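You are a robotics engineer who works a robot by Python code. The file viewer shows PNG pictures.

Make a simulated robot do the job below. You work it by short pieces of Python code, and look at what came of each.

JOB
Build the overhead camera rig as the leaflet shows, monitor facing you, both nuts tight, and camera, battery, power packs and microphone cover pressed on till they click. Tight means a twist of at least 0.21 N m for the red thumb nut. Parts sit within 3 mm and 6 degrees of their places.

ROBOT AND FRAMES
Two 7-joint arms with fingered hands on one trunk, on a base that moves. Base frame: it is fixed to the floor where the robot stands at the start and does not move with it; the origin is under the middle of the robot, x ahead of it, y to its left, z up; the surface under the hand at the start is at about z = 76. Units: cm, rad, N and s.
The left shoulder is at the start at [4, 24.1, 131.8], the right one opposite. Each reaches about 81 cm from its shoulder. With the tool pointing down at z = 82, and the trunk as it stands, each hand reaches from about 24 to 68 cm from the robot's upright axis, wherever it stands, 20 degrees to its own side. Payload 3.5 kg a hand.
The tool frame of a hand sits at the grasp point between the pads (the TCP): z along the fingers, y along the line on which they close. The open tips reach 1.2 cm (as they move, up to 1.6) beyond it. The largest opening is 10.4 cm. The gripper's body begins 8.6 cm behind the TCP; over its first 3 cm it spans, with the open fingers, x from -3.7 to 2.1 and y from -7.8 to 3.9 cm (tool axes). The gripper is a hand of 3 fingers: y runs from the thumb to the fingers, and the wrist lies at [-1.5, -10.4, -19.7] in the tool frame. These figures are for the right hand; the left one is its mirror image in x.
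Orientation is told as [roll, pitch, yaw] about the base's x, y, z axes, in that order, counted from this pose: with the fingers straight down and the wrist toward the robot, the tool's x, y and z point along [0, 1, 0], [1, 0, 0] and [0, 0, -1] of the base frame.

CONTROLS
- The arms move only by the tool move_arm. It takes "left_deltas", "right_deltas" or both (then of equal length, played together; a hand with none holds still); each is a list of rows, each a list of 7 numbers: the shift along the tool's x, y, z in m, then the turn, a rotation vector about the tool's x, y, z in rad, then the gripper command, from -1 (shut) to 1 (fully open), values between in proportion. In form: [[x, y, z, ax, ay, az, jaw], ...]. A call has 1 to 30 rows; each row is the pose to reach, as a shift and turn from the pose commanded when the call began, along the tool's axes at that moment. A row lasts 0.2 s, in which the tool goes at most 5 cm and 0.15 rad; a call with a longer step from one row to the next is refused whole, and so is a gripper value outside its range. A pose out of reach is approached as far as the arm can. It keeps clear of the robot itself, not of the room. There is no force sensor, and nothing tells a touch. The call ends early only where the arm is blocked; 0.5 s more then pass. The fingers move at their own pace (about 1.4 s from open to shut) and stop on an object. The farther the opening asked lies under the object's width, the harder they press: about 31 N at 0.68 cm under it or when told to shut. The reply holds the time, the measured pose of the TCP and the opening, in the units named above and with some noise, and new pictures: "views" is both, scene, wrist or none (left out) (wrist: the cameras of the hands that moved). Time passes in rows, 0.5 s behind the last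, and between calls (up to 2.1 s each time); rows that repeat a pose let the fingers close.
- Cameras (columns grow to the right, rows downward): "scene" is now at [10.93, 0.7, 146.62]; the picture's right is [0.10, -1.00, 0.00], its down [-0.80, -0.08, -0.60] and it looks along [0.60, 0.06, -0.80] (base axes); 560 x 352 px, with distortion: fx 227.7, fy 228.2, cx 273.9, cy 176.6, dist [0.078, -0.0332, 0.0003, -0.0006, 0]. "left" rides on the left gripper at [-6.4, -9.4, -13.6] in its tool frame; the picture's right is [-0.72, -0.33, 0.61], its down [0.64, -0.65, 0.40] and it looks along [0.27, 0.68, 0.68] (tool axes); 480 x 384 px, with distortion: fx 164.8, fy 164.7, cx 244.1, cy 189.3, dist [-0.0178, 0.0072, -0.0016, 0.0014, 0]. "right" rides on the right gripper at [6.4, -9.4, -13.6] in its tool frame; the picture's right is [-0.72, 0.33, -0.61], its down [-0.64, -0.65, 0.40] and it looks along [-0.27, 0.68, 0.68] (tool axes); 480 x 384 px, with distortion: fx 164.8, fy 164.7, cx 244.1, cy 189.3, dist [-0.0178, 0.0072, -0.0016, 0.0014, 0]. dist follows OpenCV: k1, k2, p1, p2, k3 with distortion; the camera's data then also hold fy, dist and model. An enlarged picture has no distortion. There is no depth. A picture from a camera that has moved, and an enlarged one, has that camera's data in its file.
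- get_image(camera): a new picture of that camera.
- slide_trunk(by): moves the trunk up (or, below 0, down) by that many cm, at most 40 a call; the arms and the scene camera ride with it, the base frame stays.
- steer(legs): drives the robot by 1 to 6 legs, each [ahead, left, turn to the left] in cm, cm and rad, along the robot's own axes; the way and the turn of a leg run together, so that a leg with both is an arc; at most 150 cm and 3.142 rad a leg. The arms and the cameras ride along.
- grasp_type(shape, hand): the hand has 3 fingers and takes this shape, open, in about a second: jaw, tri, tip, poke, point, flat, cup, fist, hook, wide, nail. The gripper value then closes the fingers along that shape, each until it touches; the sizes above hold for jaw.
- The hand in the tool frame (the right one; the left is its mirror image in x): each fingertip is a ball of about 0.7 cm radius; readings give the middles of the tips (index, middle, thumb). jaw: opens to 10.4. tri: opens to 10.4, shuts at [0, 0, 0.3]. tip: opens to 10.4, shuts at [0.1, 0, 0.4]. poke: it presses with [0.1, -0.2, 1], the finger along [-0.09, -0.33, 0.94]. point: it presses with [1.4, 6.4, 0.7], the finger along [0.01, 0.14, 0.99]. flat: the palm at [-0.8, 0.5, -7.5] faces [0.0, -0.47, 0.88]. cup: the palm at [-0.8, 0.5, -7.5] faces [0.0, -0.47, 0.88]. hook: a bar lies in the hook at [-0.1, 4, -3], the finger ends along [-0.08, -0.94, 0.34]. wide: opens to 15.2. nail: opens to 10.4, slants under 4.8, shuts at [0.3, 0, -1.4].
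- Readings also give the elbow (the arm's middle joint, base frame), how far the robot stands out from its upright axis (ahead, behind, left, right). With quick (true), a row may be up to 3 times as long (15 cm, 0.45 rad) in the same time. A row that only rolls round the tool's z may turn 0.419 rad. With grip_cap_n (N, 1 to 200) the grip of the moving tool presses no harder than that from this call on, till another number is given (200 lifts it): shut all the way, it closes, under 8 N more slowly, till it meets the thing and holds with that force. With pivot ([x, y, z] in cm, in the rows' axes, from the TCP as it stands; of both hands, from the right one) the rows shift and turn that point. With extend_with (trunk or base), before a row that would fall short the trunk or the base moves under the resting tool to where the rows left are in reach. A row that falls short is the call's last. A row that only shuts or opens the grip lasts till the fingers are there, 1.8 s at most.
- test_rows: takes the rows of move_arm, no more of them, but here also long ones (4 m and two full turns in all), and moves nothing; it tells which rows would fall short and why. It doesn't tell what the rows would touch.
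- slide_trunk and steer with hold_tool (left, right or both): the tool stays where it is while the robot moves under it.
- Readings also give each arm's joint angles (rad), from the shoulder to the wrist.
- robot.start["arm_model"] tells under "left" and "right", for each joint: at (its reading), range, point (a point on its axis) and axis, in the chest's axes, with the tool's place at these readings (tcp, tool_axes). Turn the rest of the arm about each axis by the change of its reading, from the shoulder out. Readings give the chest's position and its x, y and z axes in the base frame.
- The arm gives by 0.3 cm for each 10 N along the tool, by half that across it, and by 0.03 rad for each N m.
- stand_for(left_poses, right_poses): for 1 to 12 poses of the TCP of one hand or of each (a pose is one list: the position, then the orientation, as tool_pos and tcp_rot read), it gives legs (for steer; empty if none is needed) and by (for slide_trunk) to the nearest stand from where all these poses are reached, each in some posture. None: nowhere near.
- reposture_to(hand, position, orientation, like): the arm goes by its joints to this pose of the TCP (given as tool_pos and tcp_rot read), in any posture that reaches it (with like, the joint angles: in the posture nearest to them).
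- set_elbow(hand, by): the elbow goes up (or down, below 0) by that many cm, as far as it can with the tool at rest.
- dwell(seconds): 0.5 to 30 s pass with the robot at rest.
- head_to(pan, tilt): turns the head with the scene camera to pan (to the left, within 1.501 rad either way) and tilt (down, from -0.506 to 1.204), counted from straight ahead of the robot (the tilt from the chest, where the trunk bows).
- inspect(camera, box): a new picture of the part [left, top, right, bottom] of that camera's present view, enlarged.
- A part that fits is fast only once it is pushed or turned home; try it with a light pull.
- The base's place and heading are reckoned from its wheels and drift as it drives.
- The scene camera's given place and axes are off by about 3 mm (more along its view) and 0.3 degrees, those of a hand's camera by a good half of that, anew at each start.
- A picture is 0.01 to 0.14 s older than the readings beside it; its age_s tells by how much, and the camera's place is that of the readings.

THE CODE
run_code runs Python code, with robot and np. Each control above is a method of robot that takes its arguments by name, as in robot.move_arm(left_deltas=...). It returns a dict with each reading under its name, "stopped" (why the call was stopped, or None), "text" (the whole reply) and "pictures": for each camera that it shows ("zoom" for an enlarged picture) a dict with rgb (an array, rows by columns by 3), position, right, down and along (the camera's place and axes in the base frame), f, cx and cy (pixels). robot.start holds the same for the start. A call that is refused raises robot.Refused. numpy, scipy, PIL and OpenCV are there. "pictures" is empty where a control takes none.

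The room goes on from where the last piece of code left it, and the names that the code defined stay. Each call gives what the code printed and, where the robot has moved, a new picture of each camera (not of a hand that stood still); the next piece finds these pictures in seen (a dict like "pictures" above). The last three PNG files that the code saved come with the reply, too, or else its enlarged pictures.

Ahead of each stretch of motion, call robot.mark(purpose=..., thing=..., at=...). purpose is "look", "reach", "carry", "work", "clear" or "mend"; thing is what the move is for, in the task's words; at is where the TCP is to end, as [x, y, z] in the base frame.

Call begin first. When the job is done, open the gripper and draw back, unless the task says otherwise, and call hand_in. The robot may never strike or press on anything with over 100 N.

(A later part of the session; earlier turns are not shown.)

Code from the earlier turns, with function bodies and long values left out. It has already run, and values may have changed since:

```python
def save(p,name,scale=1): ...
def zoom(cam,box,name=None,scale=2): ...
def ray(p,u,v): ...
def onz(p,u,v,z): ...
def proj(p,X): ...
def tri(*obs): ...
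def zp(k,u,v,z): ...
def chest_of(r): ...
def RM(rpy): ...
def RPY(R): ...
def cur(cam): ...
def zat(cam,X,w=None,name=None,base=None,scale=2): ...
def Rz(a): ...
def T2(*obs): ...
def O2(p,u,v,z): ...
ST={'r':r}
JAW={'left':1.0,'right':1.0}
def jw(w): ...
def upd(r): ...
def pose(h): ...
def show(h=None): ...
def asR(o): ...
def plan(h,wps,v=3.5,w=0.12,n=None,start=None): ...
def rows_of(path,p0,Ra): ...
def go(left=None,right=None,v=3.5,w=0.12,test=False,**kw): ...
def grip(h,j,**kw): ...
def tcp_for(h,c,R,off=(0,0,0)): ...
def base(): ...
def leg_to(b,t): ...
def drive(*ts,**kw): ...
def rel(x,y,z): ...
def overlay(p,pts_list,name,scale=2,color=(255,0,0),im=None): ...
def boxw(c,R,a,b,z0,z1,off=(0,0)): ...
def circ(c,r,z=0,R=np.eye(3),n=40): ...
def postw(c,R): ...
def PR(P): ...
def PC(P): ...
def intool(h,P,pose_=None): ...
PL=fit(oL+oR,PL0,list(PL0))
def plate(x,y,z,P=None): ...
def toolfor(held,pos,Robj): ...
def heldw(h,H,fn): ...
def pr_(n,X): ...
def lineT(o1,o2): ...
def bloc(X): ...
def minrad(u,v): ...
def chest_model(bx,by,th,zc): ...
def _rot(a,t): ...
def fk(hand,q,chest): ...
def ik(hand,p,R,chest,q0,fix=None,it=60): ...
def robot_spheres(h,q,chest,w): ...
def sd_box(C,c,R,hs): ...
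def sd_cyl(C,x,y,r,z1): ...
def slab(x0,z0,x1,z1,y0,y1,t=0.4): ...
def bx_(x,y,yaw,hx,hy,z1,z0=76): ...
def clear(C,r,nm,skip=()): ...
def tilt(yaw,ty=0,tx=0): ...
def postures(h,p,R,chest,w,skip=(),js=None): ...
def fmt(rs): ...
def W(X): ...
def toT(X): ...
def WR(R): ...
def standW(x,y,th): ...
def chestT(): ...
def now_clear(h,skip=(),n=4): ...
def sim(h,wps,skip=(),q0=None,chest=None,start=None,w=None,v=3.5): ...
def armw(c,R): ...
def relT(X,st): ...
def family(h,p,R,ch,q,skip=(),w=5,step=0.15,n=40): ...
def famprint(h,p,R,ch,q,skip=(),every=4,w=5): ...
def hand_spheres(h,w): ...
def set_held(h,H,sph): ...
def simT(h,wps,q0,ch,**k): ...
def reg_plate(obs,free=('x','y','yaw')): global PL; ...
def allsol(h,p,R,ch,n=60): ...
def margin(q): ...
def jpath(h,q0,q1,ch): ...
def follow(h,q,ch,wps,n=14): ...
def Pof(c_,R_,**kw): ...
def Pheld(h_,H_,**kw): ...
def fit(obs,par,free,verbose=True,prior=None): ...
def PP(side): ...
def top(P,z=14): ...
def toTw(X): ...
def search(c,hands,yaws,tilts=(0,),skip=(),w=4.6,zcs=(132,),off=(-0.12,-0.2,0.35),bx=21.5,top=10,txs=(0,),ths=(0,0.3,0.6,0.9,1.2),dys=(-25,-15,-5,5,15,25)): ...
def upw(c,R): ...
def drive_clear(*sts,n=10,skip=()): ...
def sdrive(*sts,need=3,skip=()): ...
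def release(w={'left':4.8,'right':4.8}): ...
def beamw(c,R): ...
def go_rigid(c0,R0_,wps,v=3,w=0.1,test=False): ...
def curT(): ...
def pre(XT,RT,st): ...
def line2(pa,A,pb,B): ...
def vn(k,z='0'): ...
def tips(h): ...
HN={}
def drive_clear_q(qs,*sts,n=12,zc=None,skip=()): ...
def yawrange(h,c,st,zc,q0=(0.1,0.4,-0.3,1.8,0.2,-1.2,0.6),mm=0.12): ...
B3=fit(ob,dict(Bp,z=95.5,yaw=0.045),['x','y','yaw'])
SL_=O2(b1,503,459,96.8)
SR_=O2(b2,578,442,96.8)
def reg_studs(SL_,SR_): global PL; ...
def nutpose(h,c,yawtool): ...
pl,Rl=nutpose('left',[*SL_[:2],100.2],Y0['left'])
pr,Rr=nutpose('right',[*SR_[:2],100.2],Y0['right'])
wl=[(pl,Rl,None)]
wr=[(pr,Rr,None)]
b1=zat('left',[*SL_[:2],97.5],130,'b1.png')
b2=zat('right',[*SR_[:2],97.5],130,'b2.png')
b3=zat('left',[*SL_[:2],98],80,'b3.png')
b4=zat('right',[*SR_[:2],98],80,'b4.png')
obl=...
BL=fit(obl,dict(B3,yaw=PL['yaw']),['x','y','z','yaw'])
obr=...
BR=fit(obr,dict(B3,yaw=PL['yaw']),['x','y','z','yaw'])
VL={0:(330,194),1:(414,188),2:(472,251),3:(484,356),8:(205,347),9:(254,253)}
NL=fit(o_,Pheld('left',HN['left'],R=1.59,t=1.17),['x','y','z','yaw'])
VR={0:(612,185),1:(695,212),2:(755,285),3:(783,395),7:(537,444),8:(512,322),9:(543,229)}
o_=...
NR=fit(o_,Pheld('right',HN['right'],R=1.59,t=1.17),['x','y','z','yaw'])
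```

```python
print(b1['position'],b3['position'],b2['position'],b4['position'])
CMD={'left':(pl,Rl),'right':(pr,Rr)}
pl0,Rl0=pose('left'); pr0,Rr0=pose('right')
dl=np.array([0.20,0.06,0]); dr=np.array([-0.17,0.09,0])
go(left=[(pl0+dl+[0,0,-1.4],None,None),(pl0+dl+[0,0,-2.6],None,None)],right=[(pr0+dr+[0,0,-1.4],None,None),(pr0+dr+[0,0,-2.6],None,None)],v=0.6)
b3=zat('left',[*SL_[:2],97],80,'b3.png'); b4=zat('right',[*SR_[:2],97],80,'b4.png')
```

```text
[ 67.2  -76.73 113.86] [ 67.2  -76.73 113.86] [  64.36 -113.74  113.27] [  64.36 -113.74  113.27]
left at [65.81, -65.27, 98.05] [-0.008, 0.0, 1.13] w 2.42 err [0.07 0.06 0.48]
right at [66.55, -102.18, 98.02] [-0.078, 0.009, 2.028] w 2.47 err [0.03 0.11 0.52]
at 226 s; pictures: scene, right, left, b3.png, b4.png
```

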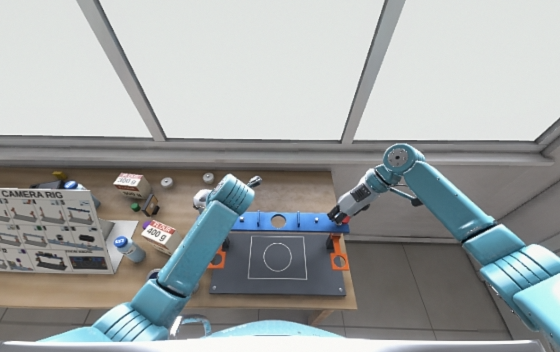

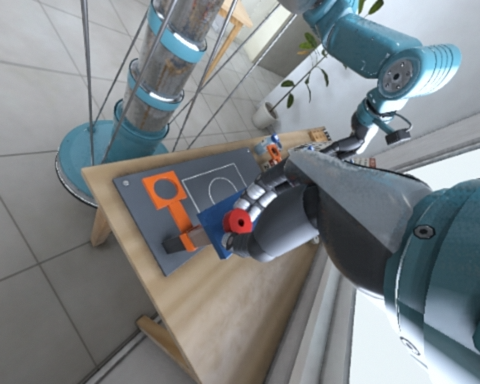

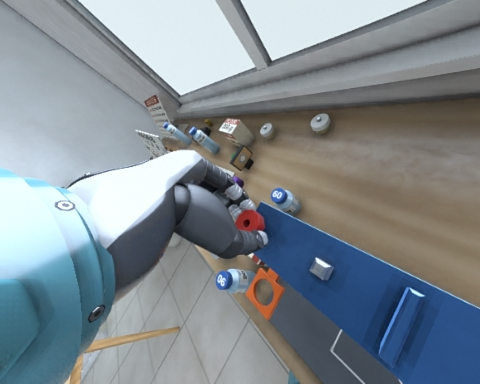

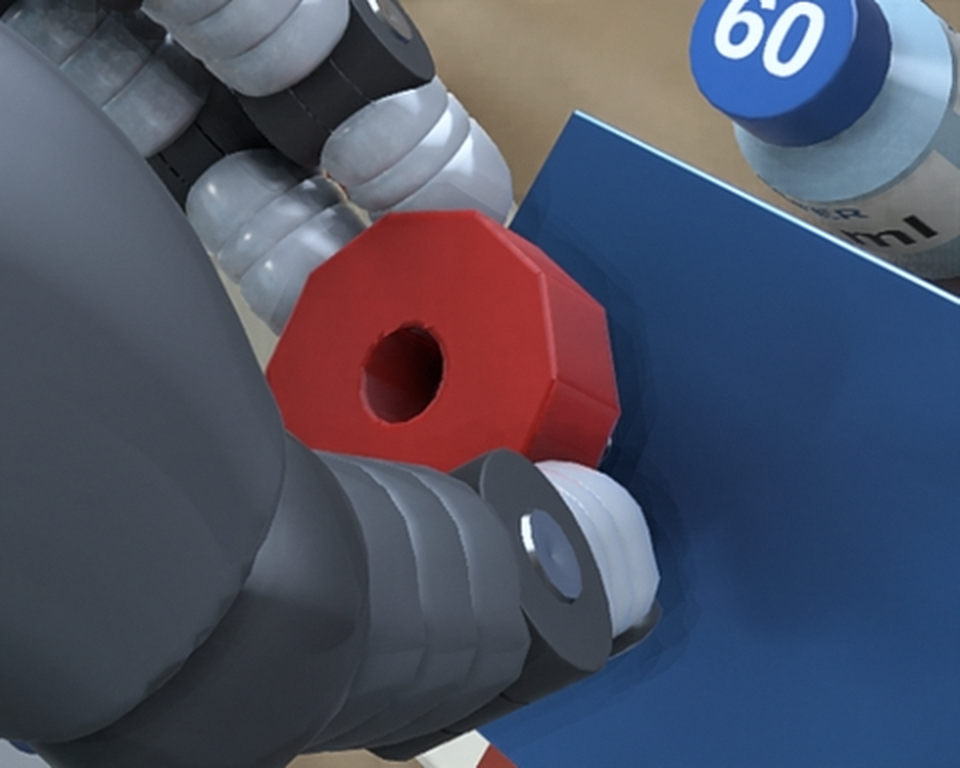

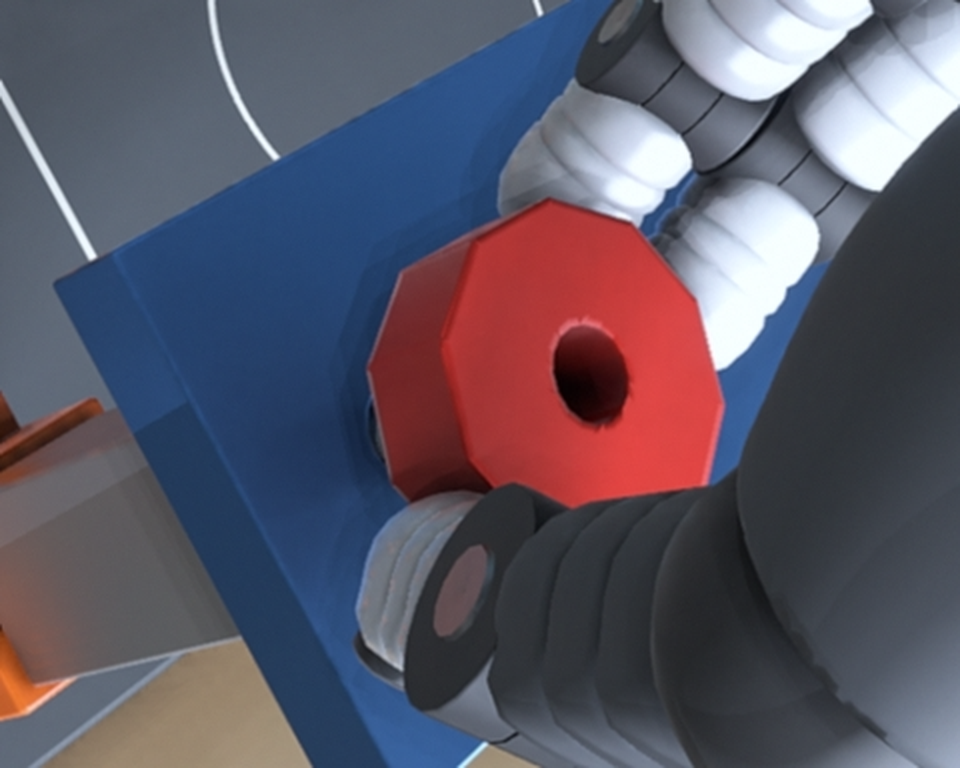

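```python
obl=[(b3,'bw,Lb,0',575,111),(b3,['bw,5,0','bw,20,0'],959,303),(b3,['-bw,5,0','-bw,20,0'],478,731),(b3,['-bw,Lb,0','bw,Lb,0'],508,228)]
BL2=fit(obl,BL,['x','y','z']); 
obr=[(b4,'-bw,-Lb,0',110,254),(b4,'-bw,-Lb,-t',53,285),(b4,['-bw,-5,0','-bw,-20,0'],572,0),(b4,['bw,-5,0','bw,-20,0'],486,744),(b4,['-bw,-Lb,-t','bw,-Lb,-t'],305,767)]
BR2=fit(obr,BR,['x','y','z'])
VL={0:(387,212),1:(478,210),2:(543,274),3:(554,379),8:(266,372),9:(310,274)}
o_=[(b3,vn(-k),*v) for k,v in VL.items()]+[(b3,'0,0,0',402,373),(b3,vn(-2,'-t'),606,309),(b3,vn(-3,'-t'),621,412)]
NL2=fit(o_,dict(NL,z=98),['x','y','z','yaw']); intool('left',NL2)
VR={0:(549,197),1:(633,222),2:(694,296),3:(724,407),7:(468,457),8:(443,338),9:(475,242)}
o_=[(b4,vn(-k),*v) for k,v in VR.items()]+[(b4,vn(-8,'-t'),367,368),(b4,vn(-7,'-t'),391,480),(b4,vn(-9,'-t'),400,272),(b4,'0,0,0',591,373)]
NR2=fit(o_,dict(NR,z=98),['x','y','z','yaw']); intool('right',NR2)
for N_,B_,B0_,s_ in((NL2,BL2,BL,[65.41,-65.02,0]),(NR2,BR2,BR,[66.85,-101.78,0])):
    print('stud',(np.array(s_)+PC(B_)-PC(B0_))[:2].round(2),'nut',PC(N_).round(2),'beam z',round(B_['z'],2))
```

```text
x=66.056(0.02) y=-83.408(0.107) z=95.325(0.125) | rms 0.006 max 0.01@0
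x=66.355(0.017) y=-83.617(0.052) z=95.565(0.081) | rms 0.017 max 0.04@1
x=65.333(0.014) y=-65.272(0.091) z=98.303(0.11) yaw=0.791(0.008) | rms 0.021 max 0.04@1
left in tool: origin [ 0.43 -0.2  -0.26] rot vs upright [ 0.009 -0.    -0.339]
x=66.924(0.017) y=-102.110(0.079) z=98.362(0.091) yaw=2.811(0.007) | rms 0.018 max 0.03@2
right in tool: origin [-0.39 -0.1  -0.31] rot vs upright [ 0.049 -0.062  0.781]
stud [ 65.45 -64.94] nut [ 65.33 -65.27  98.3 ] beam z 95.33
stud [  66.96 -101.99] nut [  66.92 -102.11   98.36] beam z 95.57
at 226 s; pictures: none, as the robot has not moved
```

```python
print(ST['r']['left_fingertips'],ST['r']['right_fingertips'])
def nutw(P):
    c=PC(P); R=PR(P); V=np.array([[P['R']*np.cos(k*np.pi/5),P['R']*np.sin(k*np.pi/5),0] for k in range(11)])
    return [c+V@R.T,c+(V-[0,0,P['t']])@R.T]+circ(c,0.45,0,R)
for h,p_,H in(('left',b3,intool('left',NL,(pl0,Rl0))),('right',b4,intool('right',NR,(pr0,Rr0)))):
    overlay(p_,nutw(Pheld(h,H,R=1.59,t=1.17)),h+'_o.png',color=(0,255,0))
print(b3['f'],b4['f'],b3['position'],pose('left')[0]+pose('left')[1]@[-6.4,-9.4,-13.6])
```

```text
[[-0.44, 1.64, 0.37], [1.05, 1.76, 0.26], [-0.06, -2.03, 0.36]] [[0.54, 1.86, 0.38], [-1.1, 1.74, 0.31], [0.0, -2.06, 0.33]]
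left in tool: origin [0.43 0.15 0.09] rot vs upright [ 0.009 -0.004 -0.355]
right in tool: origin [-0.52  0.31 -0.01] rot vs upright [ 0.042 -0.06   0.78 ]
981.6 980.4 [ 67.35 -76.61 111.72] [ 67.489 -76.456 111.701]
at 226 s; pictures: left_o.png, right_o.png
```

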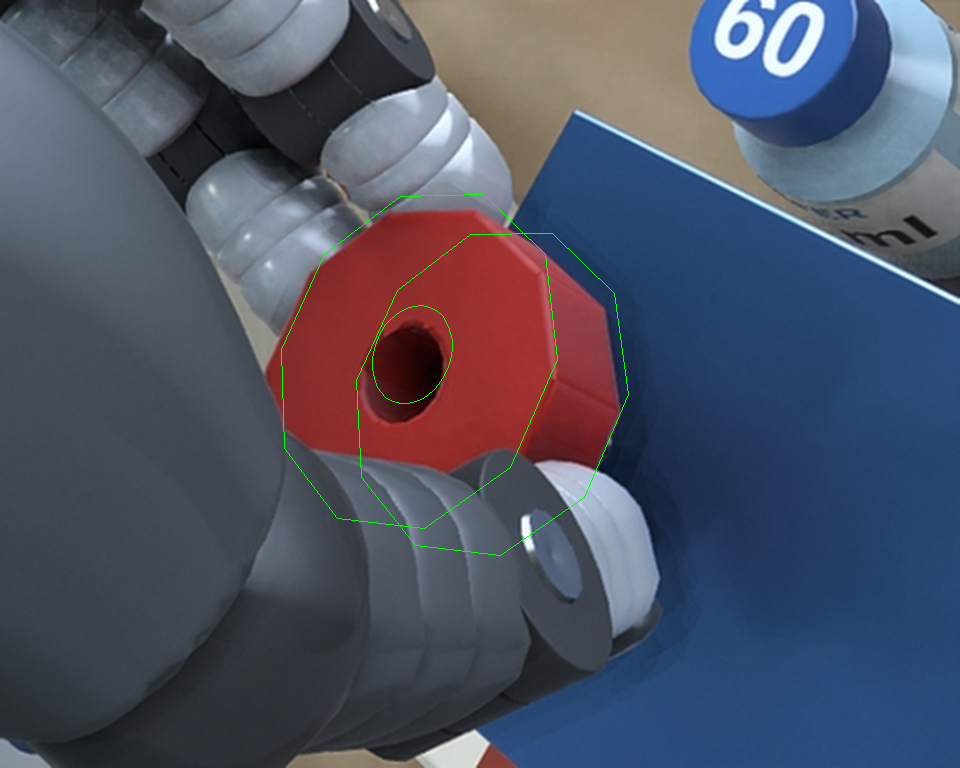

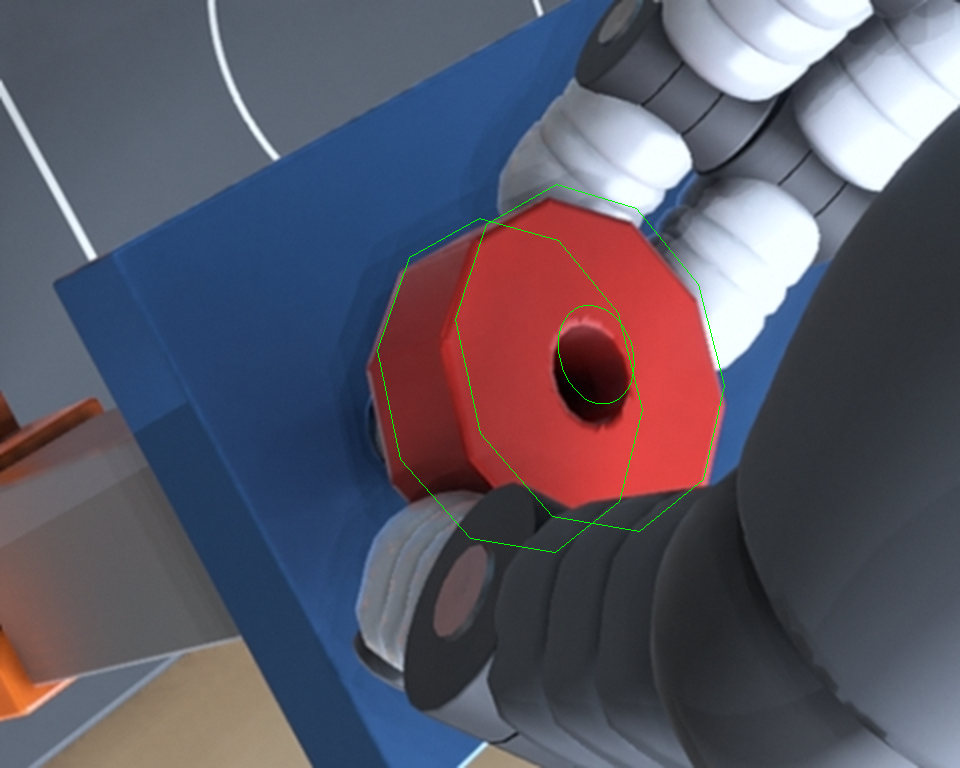

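```python
oL_=[(b3,vn(-k),*v) for k,v in VL.items()]+[(b3,'0,0,0',402,373),(b3,vn(-2,'-t'),606,309),(b3,vn(-3,'-t'),621,412)]
NL2=fit(oL_,dict(NL,z=98),['x','y','z','yaw','rx','ry']); intool('left',NL2)
NR2=fit(o_,dict(NR,z=98),['x','y','z','yaw','rx','ry']); intool('right',NR2)
print((PC(NL2)+PR(NL2)@[0,0,-1.17]).round(2),(PC(NR2)+PR(NR2)@[0,0,-1.17]).round(2))
s1=zat('scene',[*SR_[:2],97],93,'s1.png')
rr=robot.get_image(camera='right'); 
s2=zat('right',[*SL_[:2],97],80,'s2.png'); s3=zat('left',[*SR_[:2],97],80,'s3.png')
```

```text
x=65.323(0.016) y=-65.142(0.106) z=98.135(0.132) yaw=0.798(0.011) rx=0.043(0.02) ry=0.017(0.02) | rms 0.014 max 0.03@1
left in tool: origin [ 0.49 -0.09 -0.09] rot vs upright [ 0.05  -0.017 -0.332]
x=66.938(0.02) y=-102.030(0.091) z=98.266(0.106) yaw=2.811(0.009) rx=0.027(0.016) ry=-0.005(0.016) | rms 0.015 max 0.04@3
right in tool: origin [-0.43 -0.04 -0.21] rot vs upright [ 0.022 -0.066  0.781]
[ 65.3  -65.09  96.97] [  66.94 -102.     97.1 ]
at 226 s; pictures: s1.png, s2.png, s3.png
```

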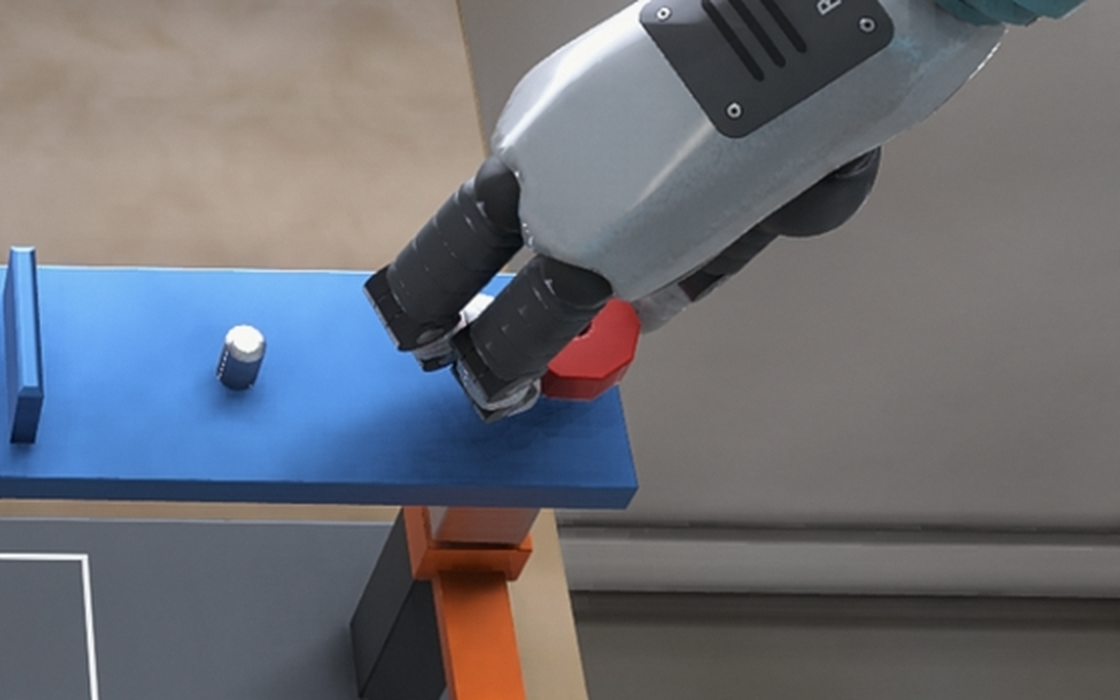

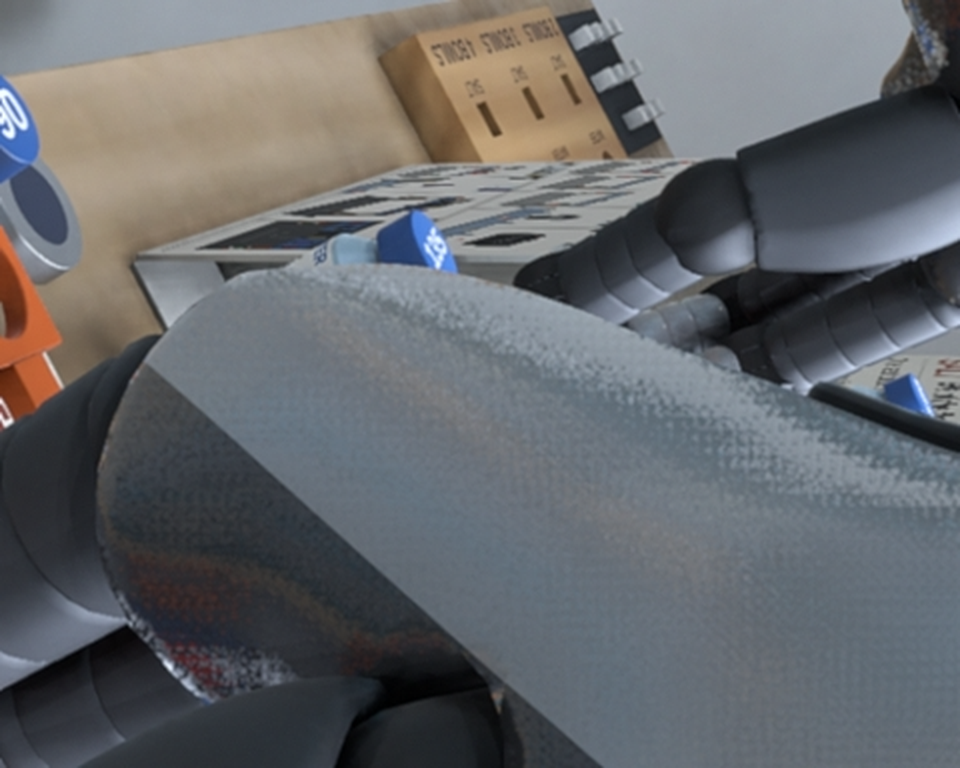

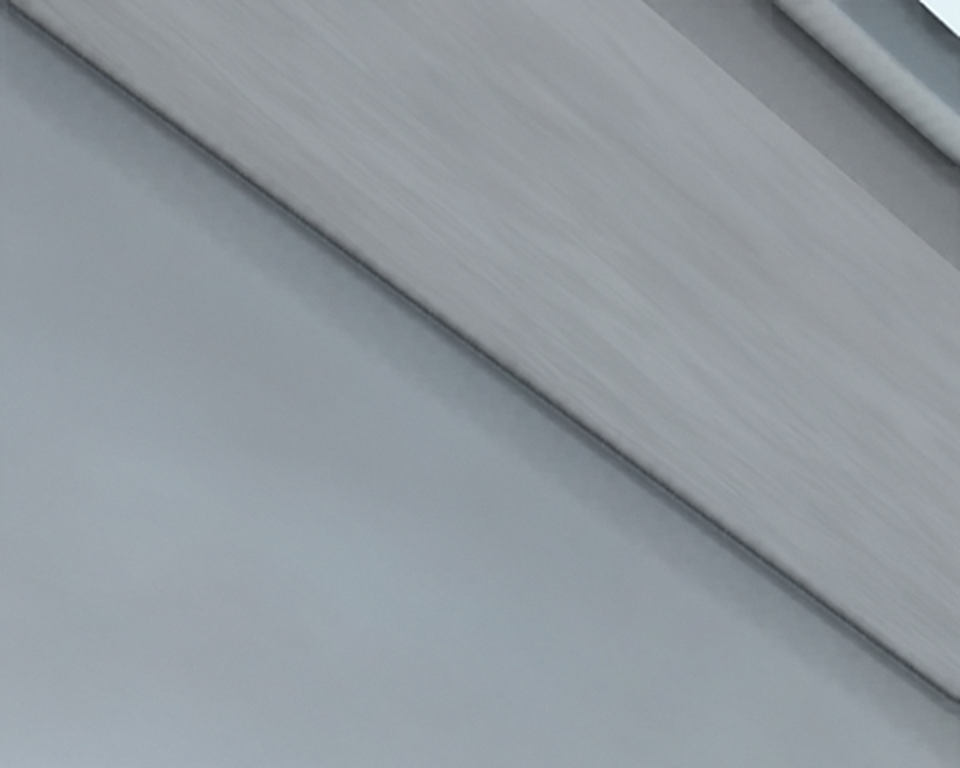

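```python
def twist_rows(h,ang,dz,n,piv,shift=(0,0),jaw=None):
    p,R=pose(h); c=R@np.array(piv,float); rows=[]
    t=np.arange(1,n+1)/n; a=min(0.35,1.5/n)
    e=np.where(t<a,t*t/(2*a*(1-a)),np.where(t>1-a,1-(1-t)**2/(2*a*(1-a)),(t-a/2)/(1-a)))
    for s in e:
        Q=Rz(ang*s); d=c-Q@c+np.array([shift[0],shift[1],dz])*s
        rows.append([*(R.T@d/100),*(R.T@np.array([0,0,ang*s])),JAW[h] if jaw is None else jaw])
    return [[float(x) for x in r_] for r_ in rows]
PIV={'left':[0.33,0.1,0],'right':[-0.33,0.1,0]}
def twist(ang,dz,shift={},test=False,rate=0.125,**kw):
    n=int(np.ceil(max(abs(a) for a in ang.values())/rate))+2
    a={h+'_deltas':twist_rows(h,ang[h],dz.get(h,0),n,PIV[h],shift.get(h,(0,0))) for h in ang}
    if test: print(robot.test_rows(**a)['text']); return
    r=upd(robot.move_arm(**a,**kw))
    if r.get('stopped'): print(r['text'])
    for h in ang:
        p,R=pose(h); print(h,r[h+'_tool_pos'],r[h+'_tcp_rot'],'w',r[h+'_width'],'axis at',(p+R@np.array(PIV[h])).round(2),r[h+'_fingertips'])
    return r
for h in PIV: p,R=pose(h); print(h,(p+R@np.array(PIV[h])).round(2))
robot.mark(purpose='work',thing='red thumb nuts',at=[65.5,-65.1,96.7])
twist({'left':-1.5,'right':-1.5},{'left':0.1,'right':0.1})
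b3=zat('left',[*SL_[:2],97],80,'b3.png'); b4=zat('right',[*SR_[:2],97],80,'b4.png')
```

```text
left [ 65.55 -65.04  98.05]
right [  66.8  -101.94   98.04]
left [65.28, -65.34, 97.73] [-0.016, -0.001, -0.373] w 2.39 axis at [ 65.49 -65.07  97.72] [[-0.44, 1.64, 0.37], [1.05, 1.91, 0.31], [-0.06, -2.03, 0.36]]
right [66.52, -101.83, 97.63] [-0.081, 0.018, 0.53] w 2.56 axis at [  66.77 -102.06   97.65] [[0.54, 1.86, 0.38], [-1.17, 1.8, 0.31], [0.0, -2.06, 0.33]]
at 230 s; pictures: scene, right, left, b3.png, b4.png
```

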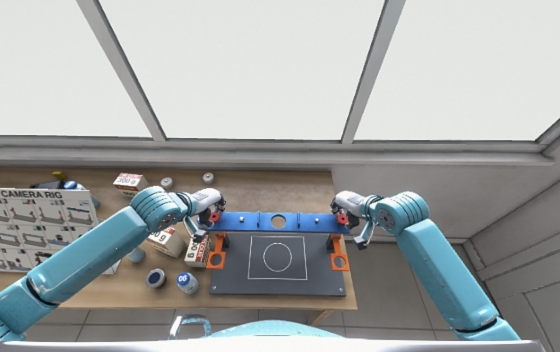

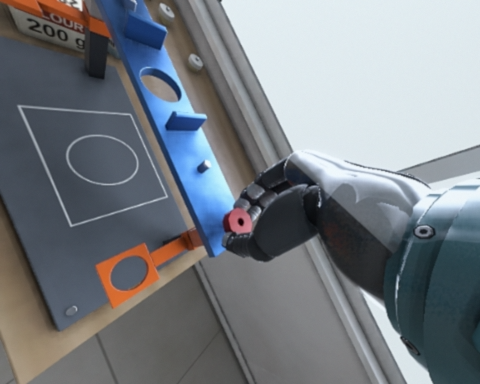

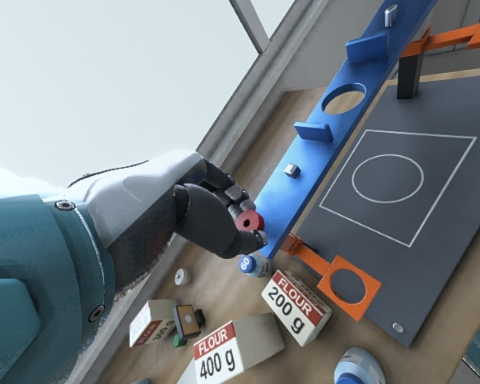

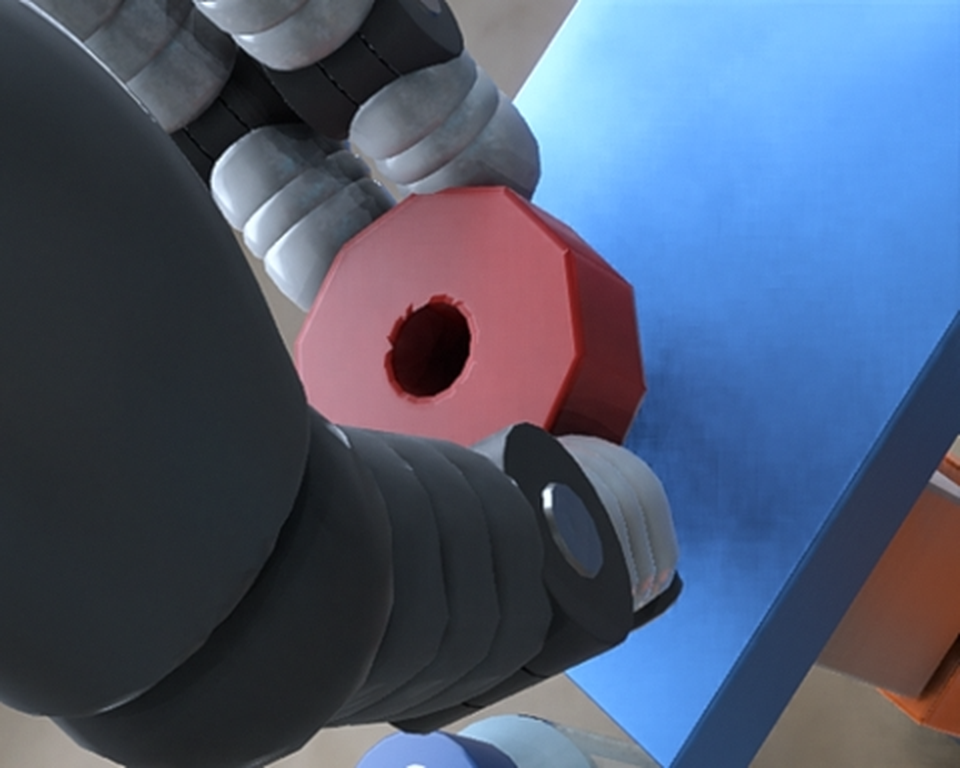

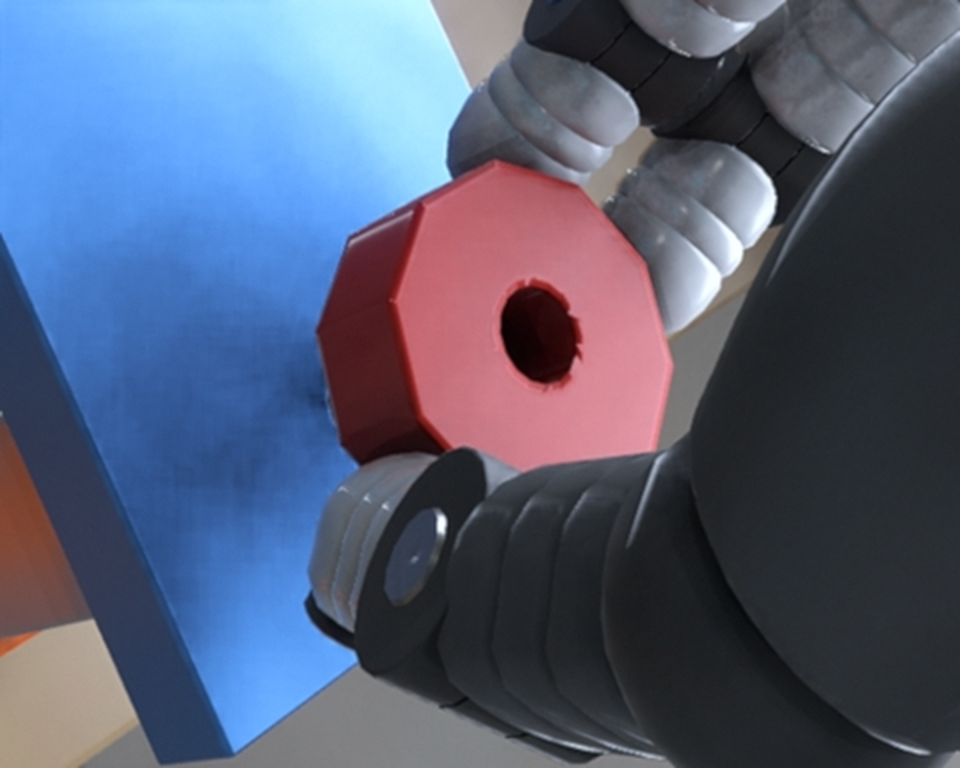

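```python
twist({'left':-1.6,'right':-1.6},{'left':-0.55,'right':-0.55},test=True)
twist({'left':-1.6,'right':-1.6},{'left':-0.55,'right':-0.55}); show()
b3=zat('left',[*SL_[:2],97],80,'b3.png'); b4=zat('right',[*SR_[:2],97],80,'b4.png')
```

```text
every row is in reach
left fingertips at the last pose, as now bent (base frame): [[64.1, -66.2, 96.8], [65.5, -67.0, 96.9], [66.0, -62.9, 96.9]]
right fingertips at the last pose, as now bent (base frame): [[68.4, -103.2, 96.6], [66.8, -103.9, 96.8], [65.9, -100.0, 96.8]]
left [65.12, -64.87, 97.36] [-0.02, -0.002, -1.971] w 2.35 axis at [ 65.38 -65.09  97.35] [[-0.44, 1.64, 0.37], [1.05, 1.91, 0.31], [-0.06, -2.03, 0.36]]
right [66.86, -101.85, 97.23] [-0.079, 0.015, -1.068] w 2.5 axis at [  66.62 -102.1    97.25] [[0.64, 1.88, 0.28], [-1.17, 1.8, 0.31], [0.0, -2.06, 0.33]]
left [65.12, -64.87, 97.36] [-0.02, -0.002, -1.971] w 2.35 q [0.805, 0.524, -1.038, 1.164, 1.593, -1.391, -1.623] el [46.04, -45.85, 123.88]
right [66.86, -101.85, 97.23] [-0.079, 0.015, -1.068] w 2.5 q [0.246, 0.014, -0.459, 1.606, -0.539, -1.833, 1.4] el [37.81, -106.45, 113.48]
t 233.2 base [25.07, -84.1, 0.048] chest [25.36, -84.08, 142.35] out [52.9, 24.0, 44.6, 30.2]
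at 233 s; pictures: scene, right, left, b3.png, b4.png
```

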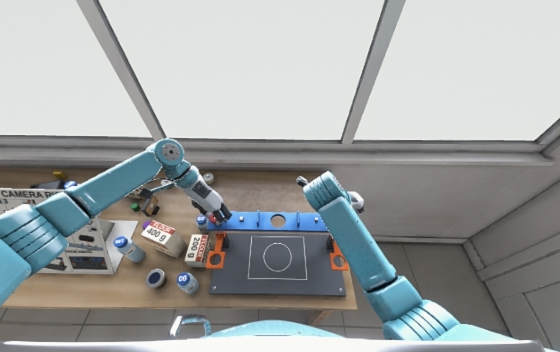

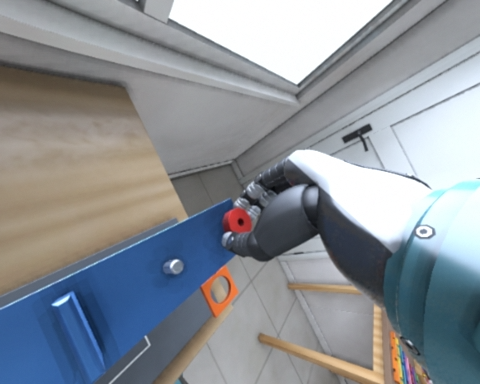

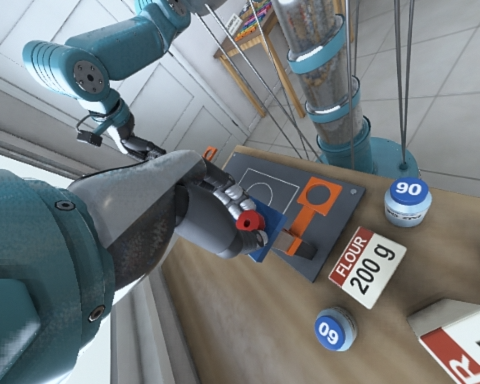

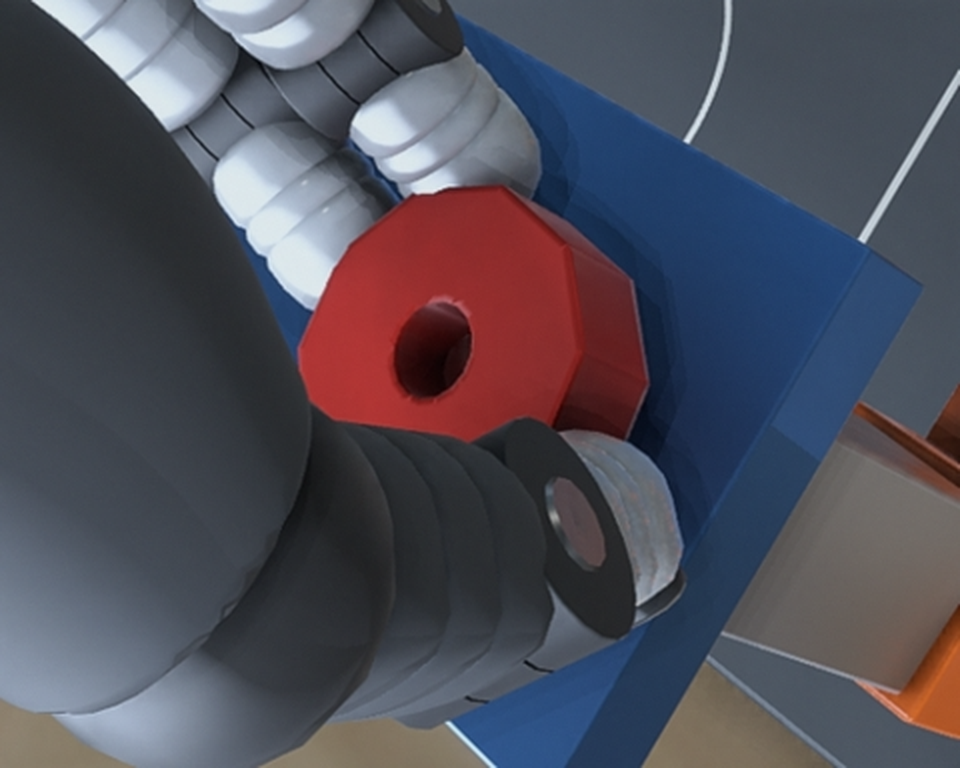

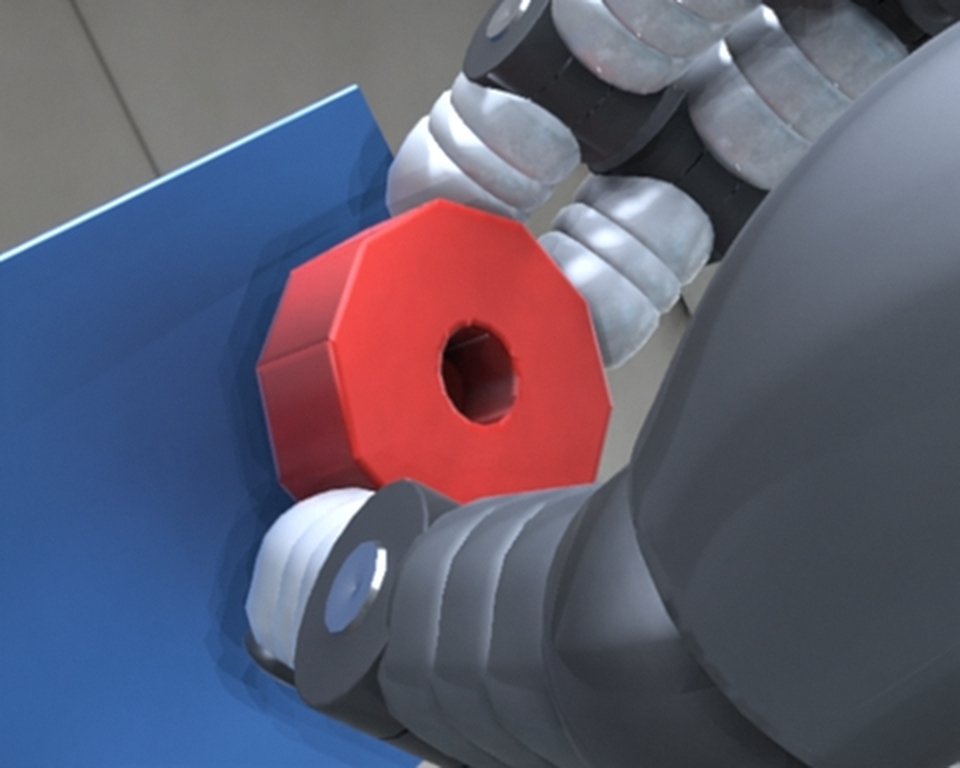

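```python
AX={'left':np.array([65.46,-65.07]),'right':np.array([66.72,-102.03])}
zN={'left':97.38,'right':97.30}
def around(h,y0,y1,z0,z1,j,n=8):
    out=[]
    for s in np.linspace(0,1,n+1)[1:]:
        R=RM([0,0,y0+(y1-y0)*s]); out.append((np.r_[AX[h],z0+(z1-z0)*s]-R@np.array([PIV[h][0],0.05,0]),R,j))
    return out
release({'left':4.5,'right':4.5})
yl=RPY(pose('left')[1])[2]; yr=RPY(pose('right')[1])[2]
wl=around('left',yl,yl+np.pi,97.3,zN['left'],jw(4.5)); wr=around('right',yr,yr+1.2*np.pi,97.25,zN['right'],jw(4.5))
sim('left',wl,skip=('postL',)); sim('right',wr,skip=('postR',)); go(left=wl,right=wr,w=0.135,test=True)
```

```text
{'left': (4.44, [65.15, -64.84, 97.37]), 'right': (4.24, [66.88, -101.82, 97.22])}
sim left end q [ 0.26 -0.   -0.55  1.59 -0.54 -1.82  1.52] [(0.6, 'beam', 'hand', [61.0, -69.0, 97.0]), (2.5, 'walls', 'hand', [62.0, -69.0, 97.0]), (7.9, 'armL', 'hand', [61.0, -69.0, 97.0]), (14.3, 'b60', 'hand', [62.0, -69.0, 97.0])]
sim right end q [ 0.94  0.41 -1.17  0.93  1.55 -1.69 -2.22] [(0.4, 'beam', 'hand', [62.0, -106.0, 97.0]), (2.5, 'walls', 'hand', [62.0, -106.0, 97.0]), (7.8, 'armR', 'hand', [62.0, -106.0, 97.0]), (23.9, 'window', 'wrist', [62.0, -106.0, 97.0])]
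32 rows: left hand would fall short: row 16 (row 16: joint 7 at its end (1 is at the shoulder); short by 0.1 cm and 1.326 rad; another posture of the arm reaches the last pose; with extend_with the robot looks for a place from which the rows are in reach)
right hand would fall short: row 14, 15, 16 (row 14: joint 6, 7 at its end (1 is at the shoulder); short by 0.2 cm and 1.763 rad; another posture of the arm reaches the last pose; with extend_with the robot looks for a place from which the rows are in reach)
left fingertips at the last pose, as now bent (base frame): [[67.5, -62.7, 96.8], [65.9, -62.2, 96.8], [64.6, -68.1, 96.9]]
right fingertips at the last pose, as now bent (base frame): [[63.8, -101.6, 96.8], [64.5, -100.1, 96.8], [69.5, -103.6, 96.8]]
at 235 s; pictures: scene, right, left
```

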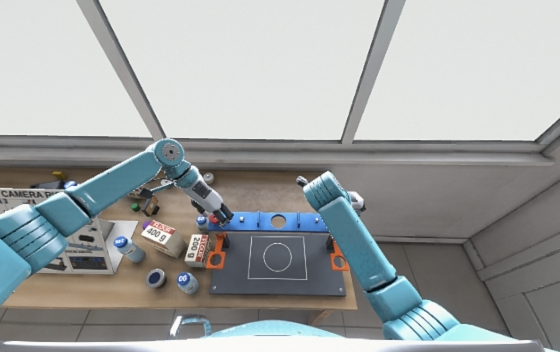

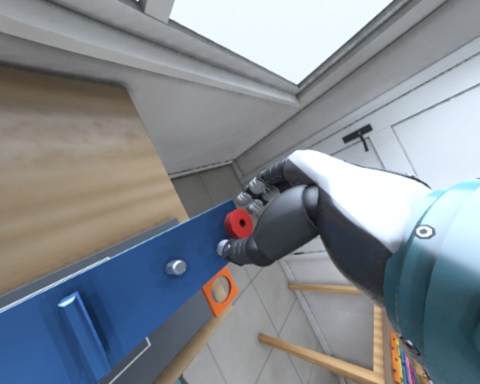

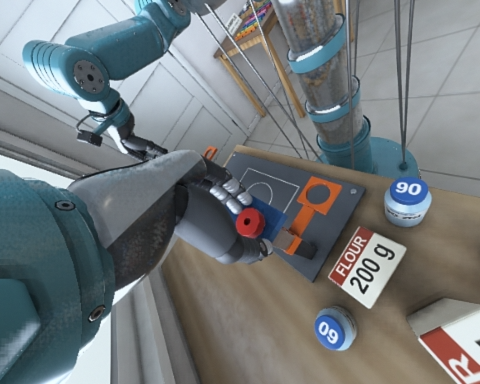

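```python
b3=zat('left',[*SL_[:2],97],80,'b3.png'); b4=zat('right',[*SR_[:2],97],80,'b4.png')
def unwrap(rows):
    out=[]; prev=np.zeros(3)
    for r_ in rows:
        v=np.array(r_[3:6]); n=np.linalg.norm(v)
        if n>1e-6:
            v=min((v,v*(n-2*np.pi)/n),key=lambda u:np.linalg.norm(u-prev))
        prev=v; out.append([*r_[:3],*map(float,v),r_[6]])
    return out
def go1(test=False,v=3.5,w=0.14,n=None,kw={},**Wp):
    paths={h:plan(h,x,v,w,n=n) for h,x in Wp.items()}
    for _ in range(3):
        N=max(len(x) for x in paths.values()); paths={h:plan(h,Wp[h],v,w,n=N) for h in Wp}
    a={h+'_deltas':unwrap(rows_of(paths[h],*pose(h))) for h in Wp}
    if test: print(N,robot.test_rows(**a)['text']); return
    r=upd(robot.move_arm(**a,**kw))
    if r.get('stopped'): print(r['text'])
    for h in Wp: JAW[h]=paths[h][-1][2]; print(h,'at',r[h+'_tool_pos'],r[h+'_tcp_rot'],'w',r[h+'_width'],'err',np.round(np.array(r[h+'_tool_pos'])-paths[h][-1][0],2))
go1(left=wl,right=wr,n=28,test=True)
```

```text
28 every row is in reach
left fingertips at the last pose, as now bent (base frame): [[67.5, -62.7, 96.8], [65.9, -62.2, 96.8], [64.6, -68.1, 96.9]]
right fingertips at the last pose, as now bent (base frame): [[63.8, -101.6, 96.8], [64.5, -100.1, 96.8], [69.5, -103.6, 96.8]]
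at 235 s; pictures: scene, b3.png, b4.png
```

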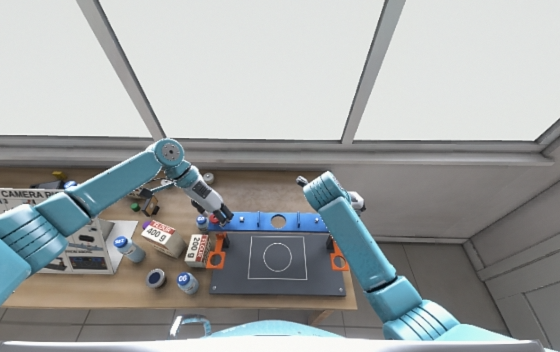

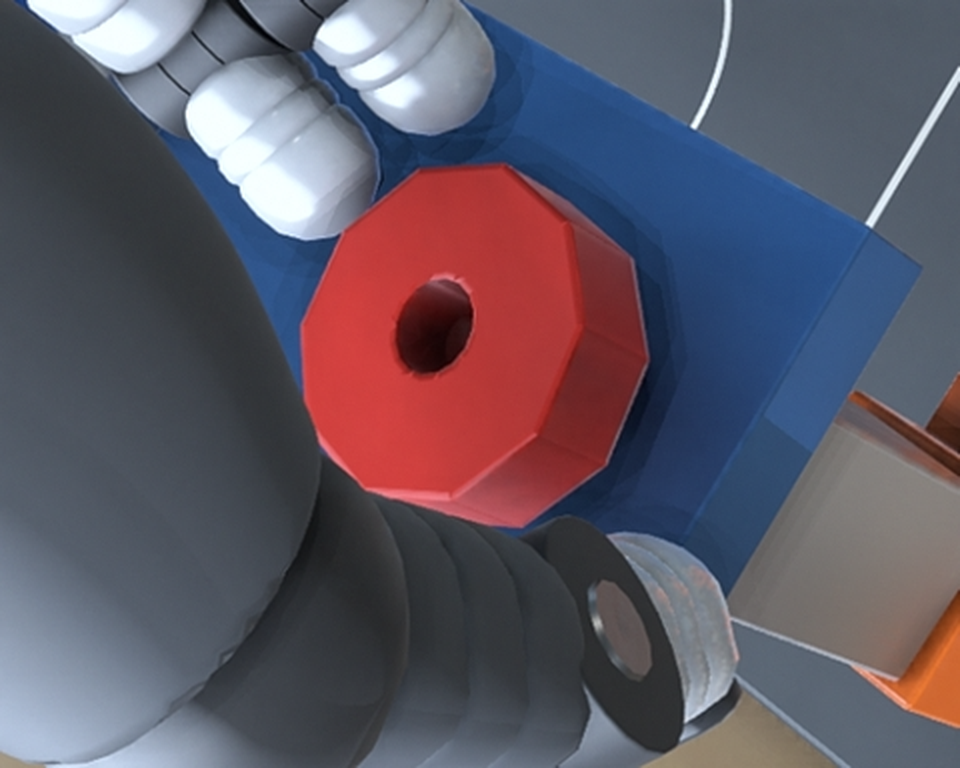

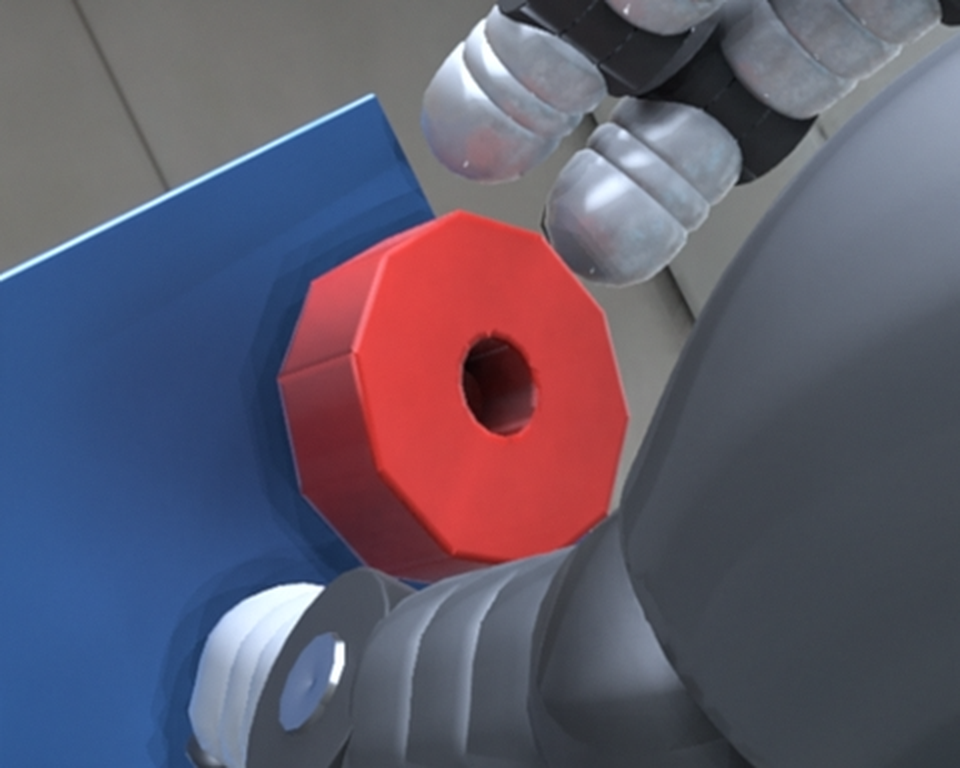

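```python
def nutfit(p_,V,extra,c,z0,fr=('x','y','z','yaw')):
    X0=O2(p_,*c,z0); k0=list(V)[0]; d=O2(p_,*V[k0],z0)-X0
    o_=[(p_,vn(-k),*v) for k,v in V.items()]+[(p_,vn(-k,'-t'),*v) for k,v in extra.items()]+[(p_,'0,0,0',*c)]
    return fit(o_,dict(x=X0[0],y=X0[1],z=z0,yaw=np.arctan2(d[1],d[0])+k0*np.pi/5,R=1.595,t=1.17),list(fr))
NL3=nutfit(b3,{0:(418,168),1:(508,165),2:(571,225),3:(580,327),4:(538,436),5:(452,498),6:(364,488),8:(301,328),9:(342,233)},{2:(633,260),3:(649,359),4:(606,466),5:(523,527)},(433,326),97.3)
NR3=nutfit(b4,{0:(460,210),1:(540,234),2:(603,308),3:(629,420),4:(610,512),6:(455,555),7:(380,471),8:(354,352),9:(386,255)},{7:(301,493),8:(277,378),9:(311,283)},(499,385),97.3)
BL3=fit([(b3,'-bw,Lb,0',868,226),(b3,'-bw,Lb,-t',921,266),(b3,['-bw,5,0','-bw,20,0'],465,3),(b3,['-bw,Lb,0','bw,Lb,0'],686,537),(b3,['-bw,Lb,-t','bw,Lb,-t'],728,600)],dict(BL,z=95.45),['x','y'])
print(PC(BL3)+PR(BL3)@[0,18.5,0])
```

```text
x=65.354(0.014) y=-65.541(0.062) z=97.217(0.079) yaw=-2.294(0.006) | rms 0.020 max 0.04@1
x=66.557(0.015) y=-101.895(0.069) z=97.401(0.078) yaw=-0.282(0.006) | rms 0.016 max 0.04@3
x=65.974(0.017) y=-83.686(0.017) | rms 0.017 max 0.03@1
[ 65.384 -65.195  95.45 ]
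at 235 s; pictures: none, as the robot has not moved
```

```python
AX={'left':np.array([65.44,-65.12]),'right':np.array([66.7,-102.0])}
wl=around('left',yl,yl+np.pi,97.37,97.42,jw(4.5)); wr=around('right',yr,yr+1.2*np.pi,97.25,97.36,jw(4.5))
go1(left=wl,right=wr,n=28)
b3=zat('left',[*SL_[:2],97],80,'b3.png'); b4=zat('right',[*SR_[:2],97],80,'b4.png'); show()
```

```text
left at [65.73, -65.36, 97.25] [-0.005, 0.003, 1.173] w 4.44 err [ 0.01 -0.07 -0.17]
right at [66.7, -102.22, 97.16] [0.002, -0.004, 2.698] w 4.24 err [ 0.09  0.1  -0.2 ]
left [65.73, -65.36, 97.25] [-0.005, 0.003, 1.173] w 4.44 q [0.283, 0.024, -0.588, 1.585, -0.492, -1.836, 1.562] el [36.2, -59.89, 113.7]
right [66.7, -102.22, 97.16] [0.002, -0.004, 2.698] w 4.24 q [0.951, 0.412, -1.203, 0.913, 1.578, -1.681, -2.227] el [52.75, -116.34, 125.82]
t 240.5 base [25.07, -84.1, 0.048] chest [25.37, -84.06, 142.34] out [56.7, 24.0, 30.5, 40.9]
at 241 s; pictures: scene, right, left, b3.png, b4.png
```

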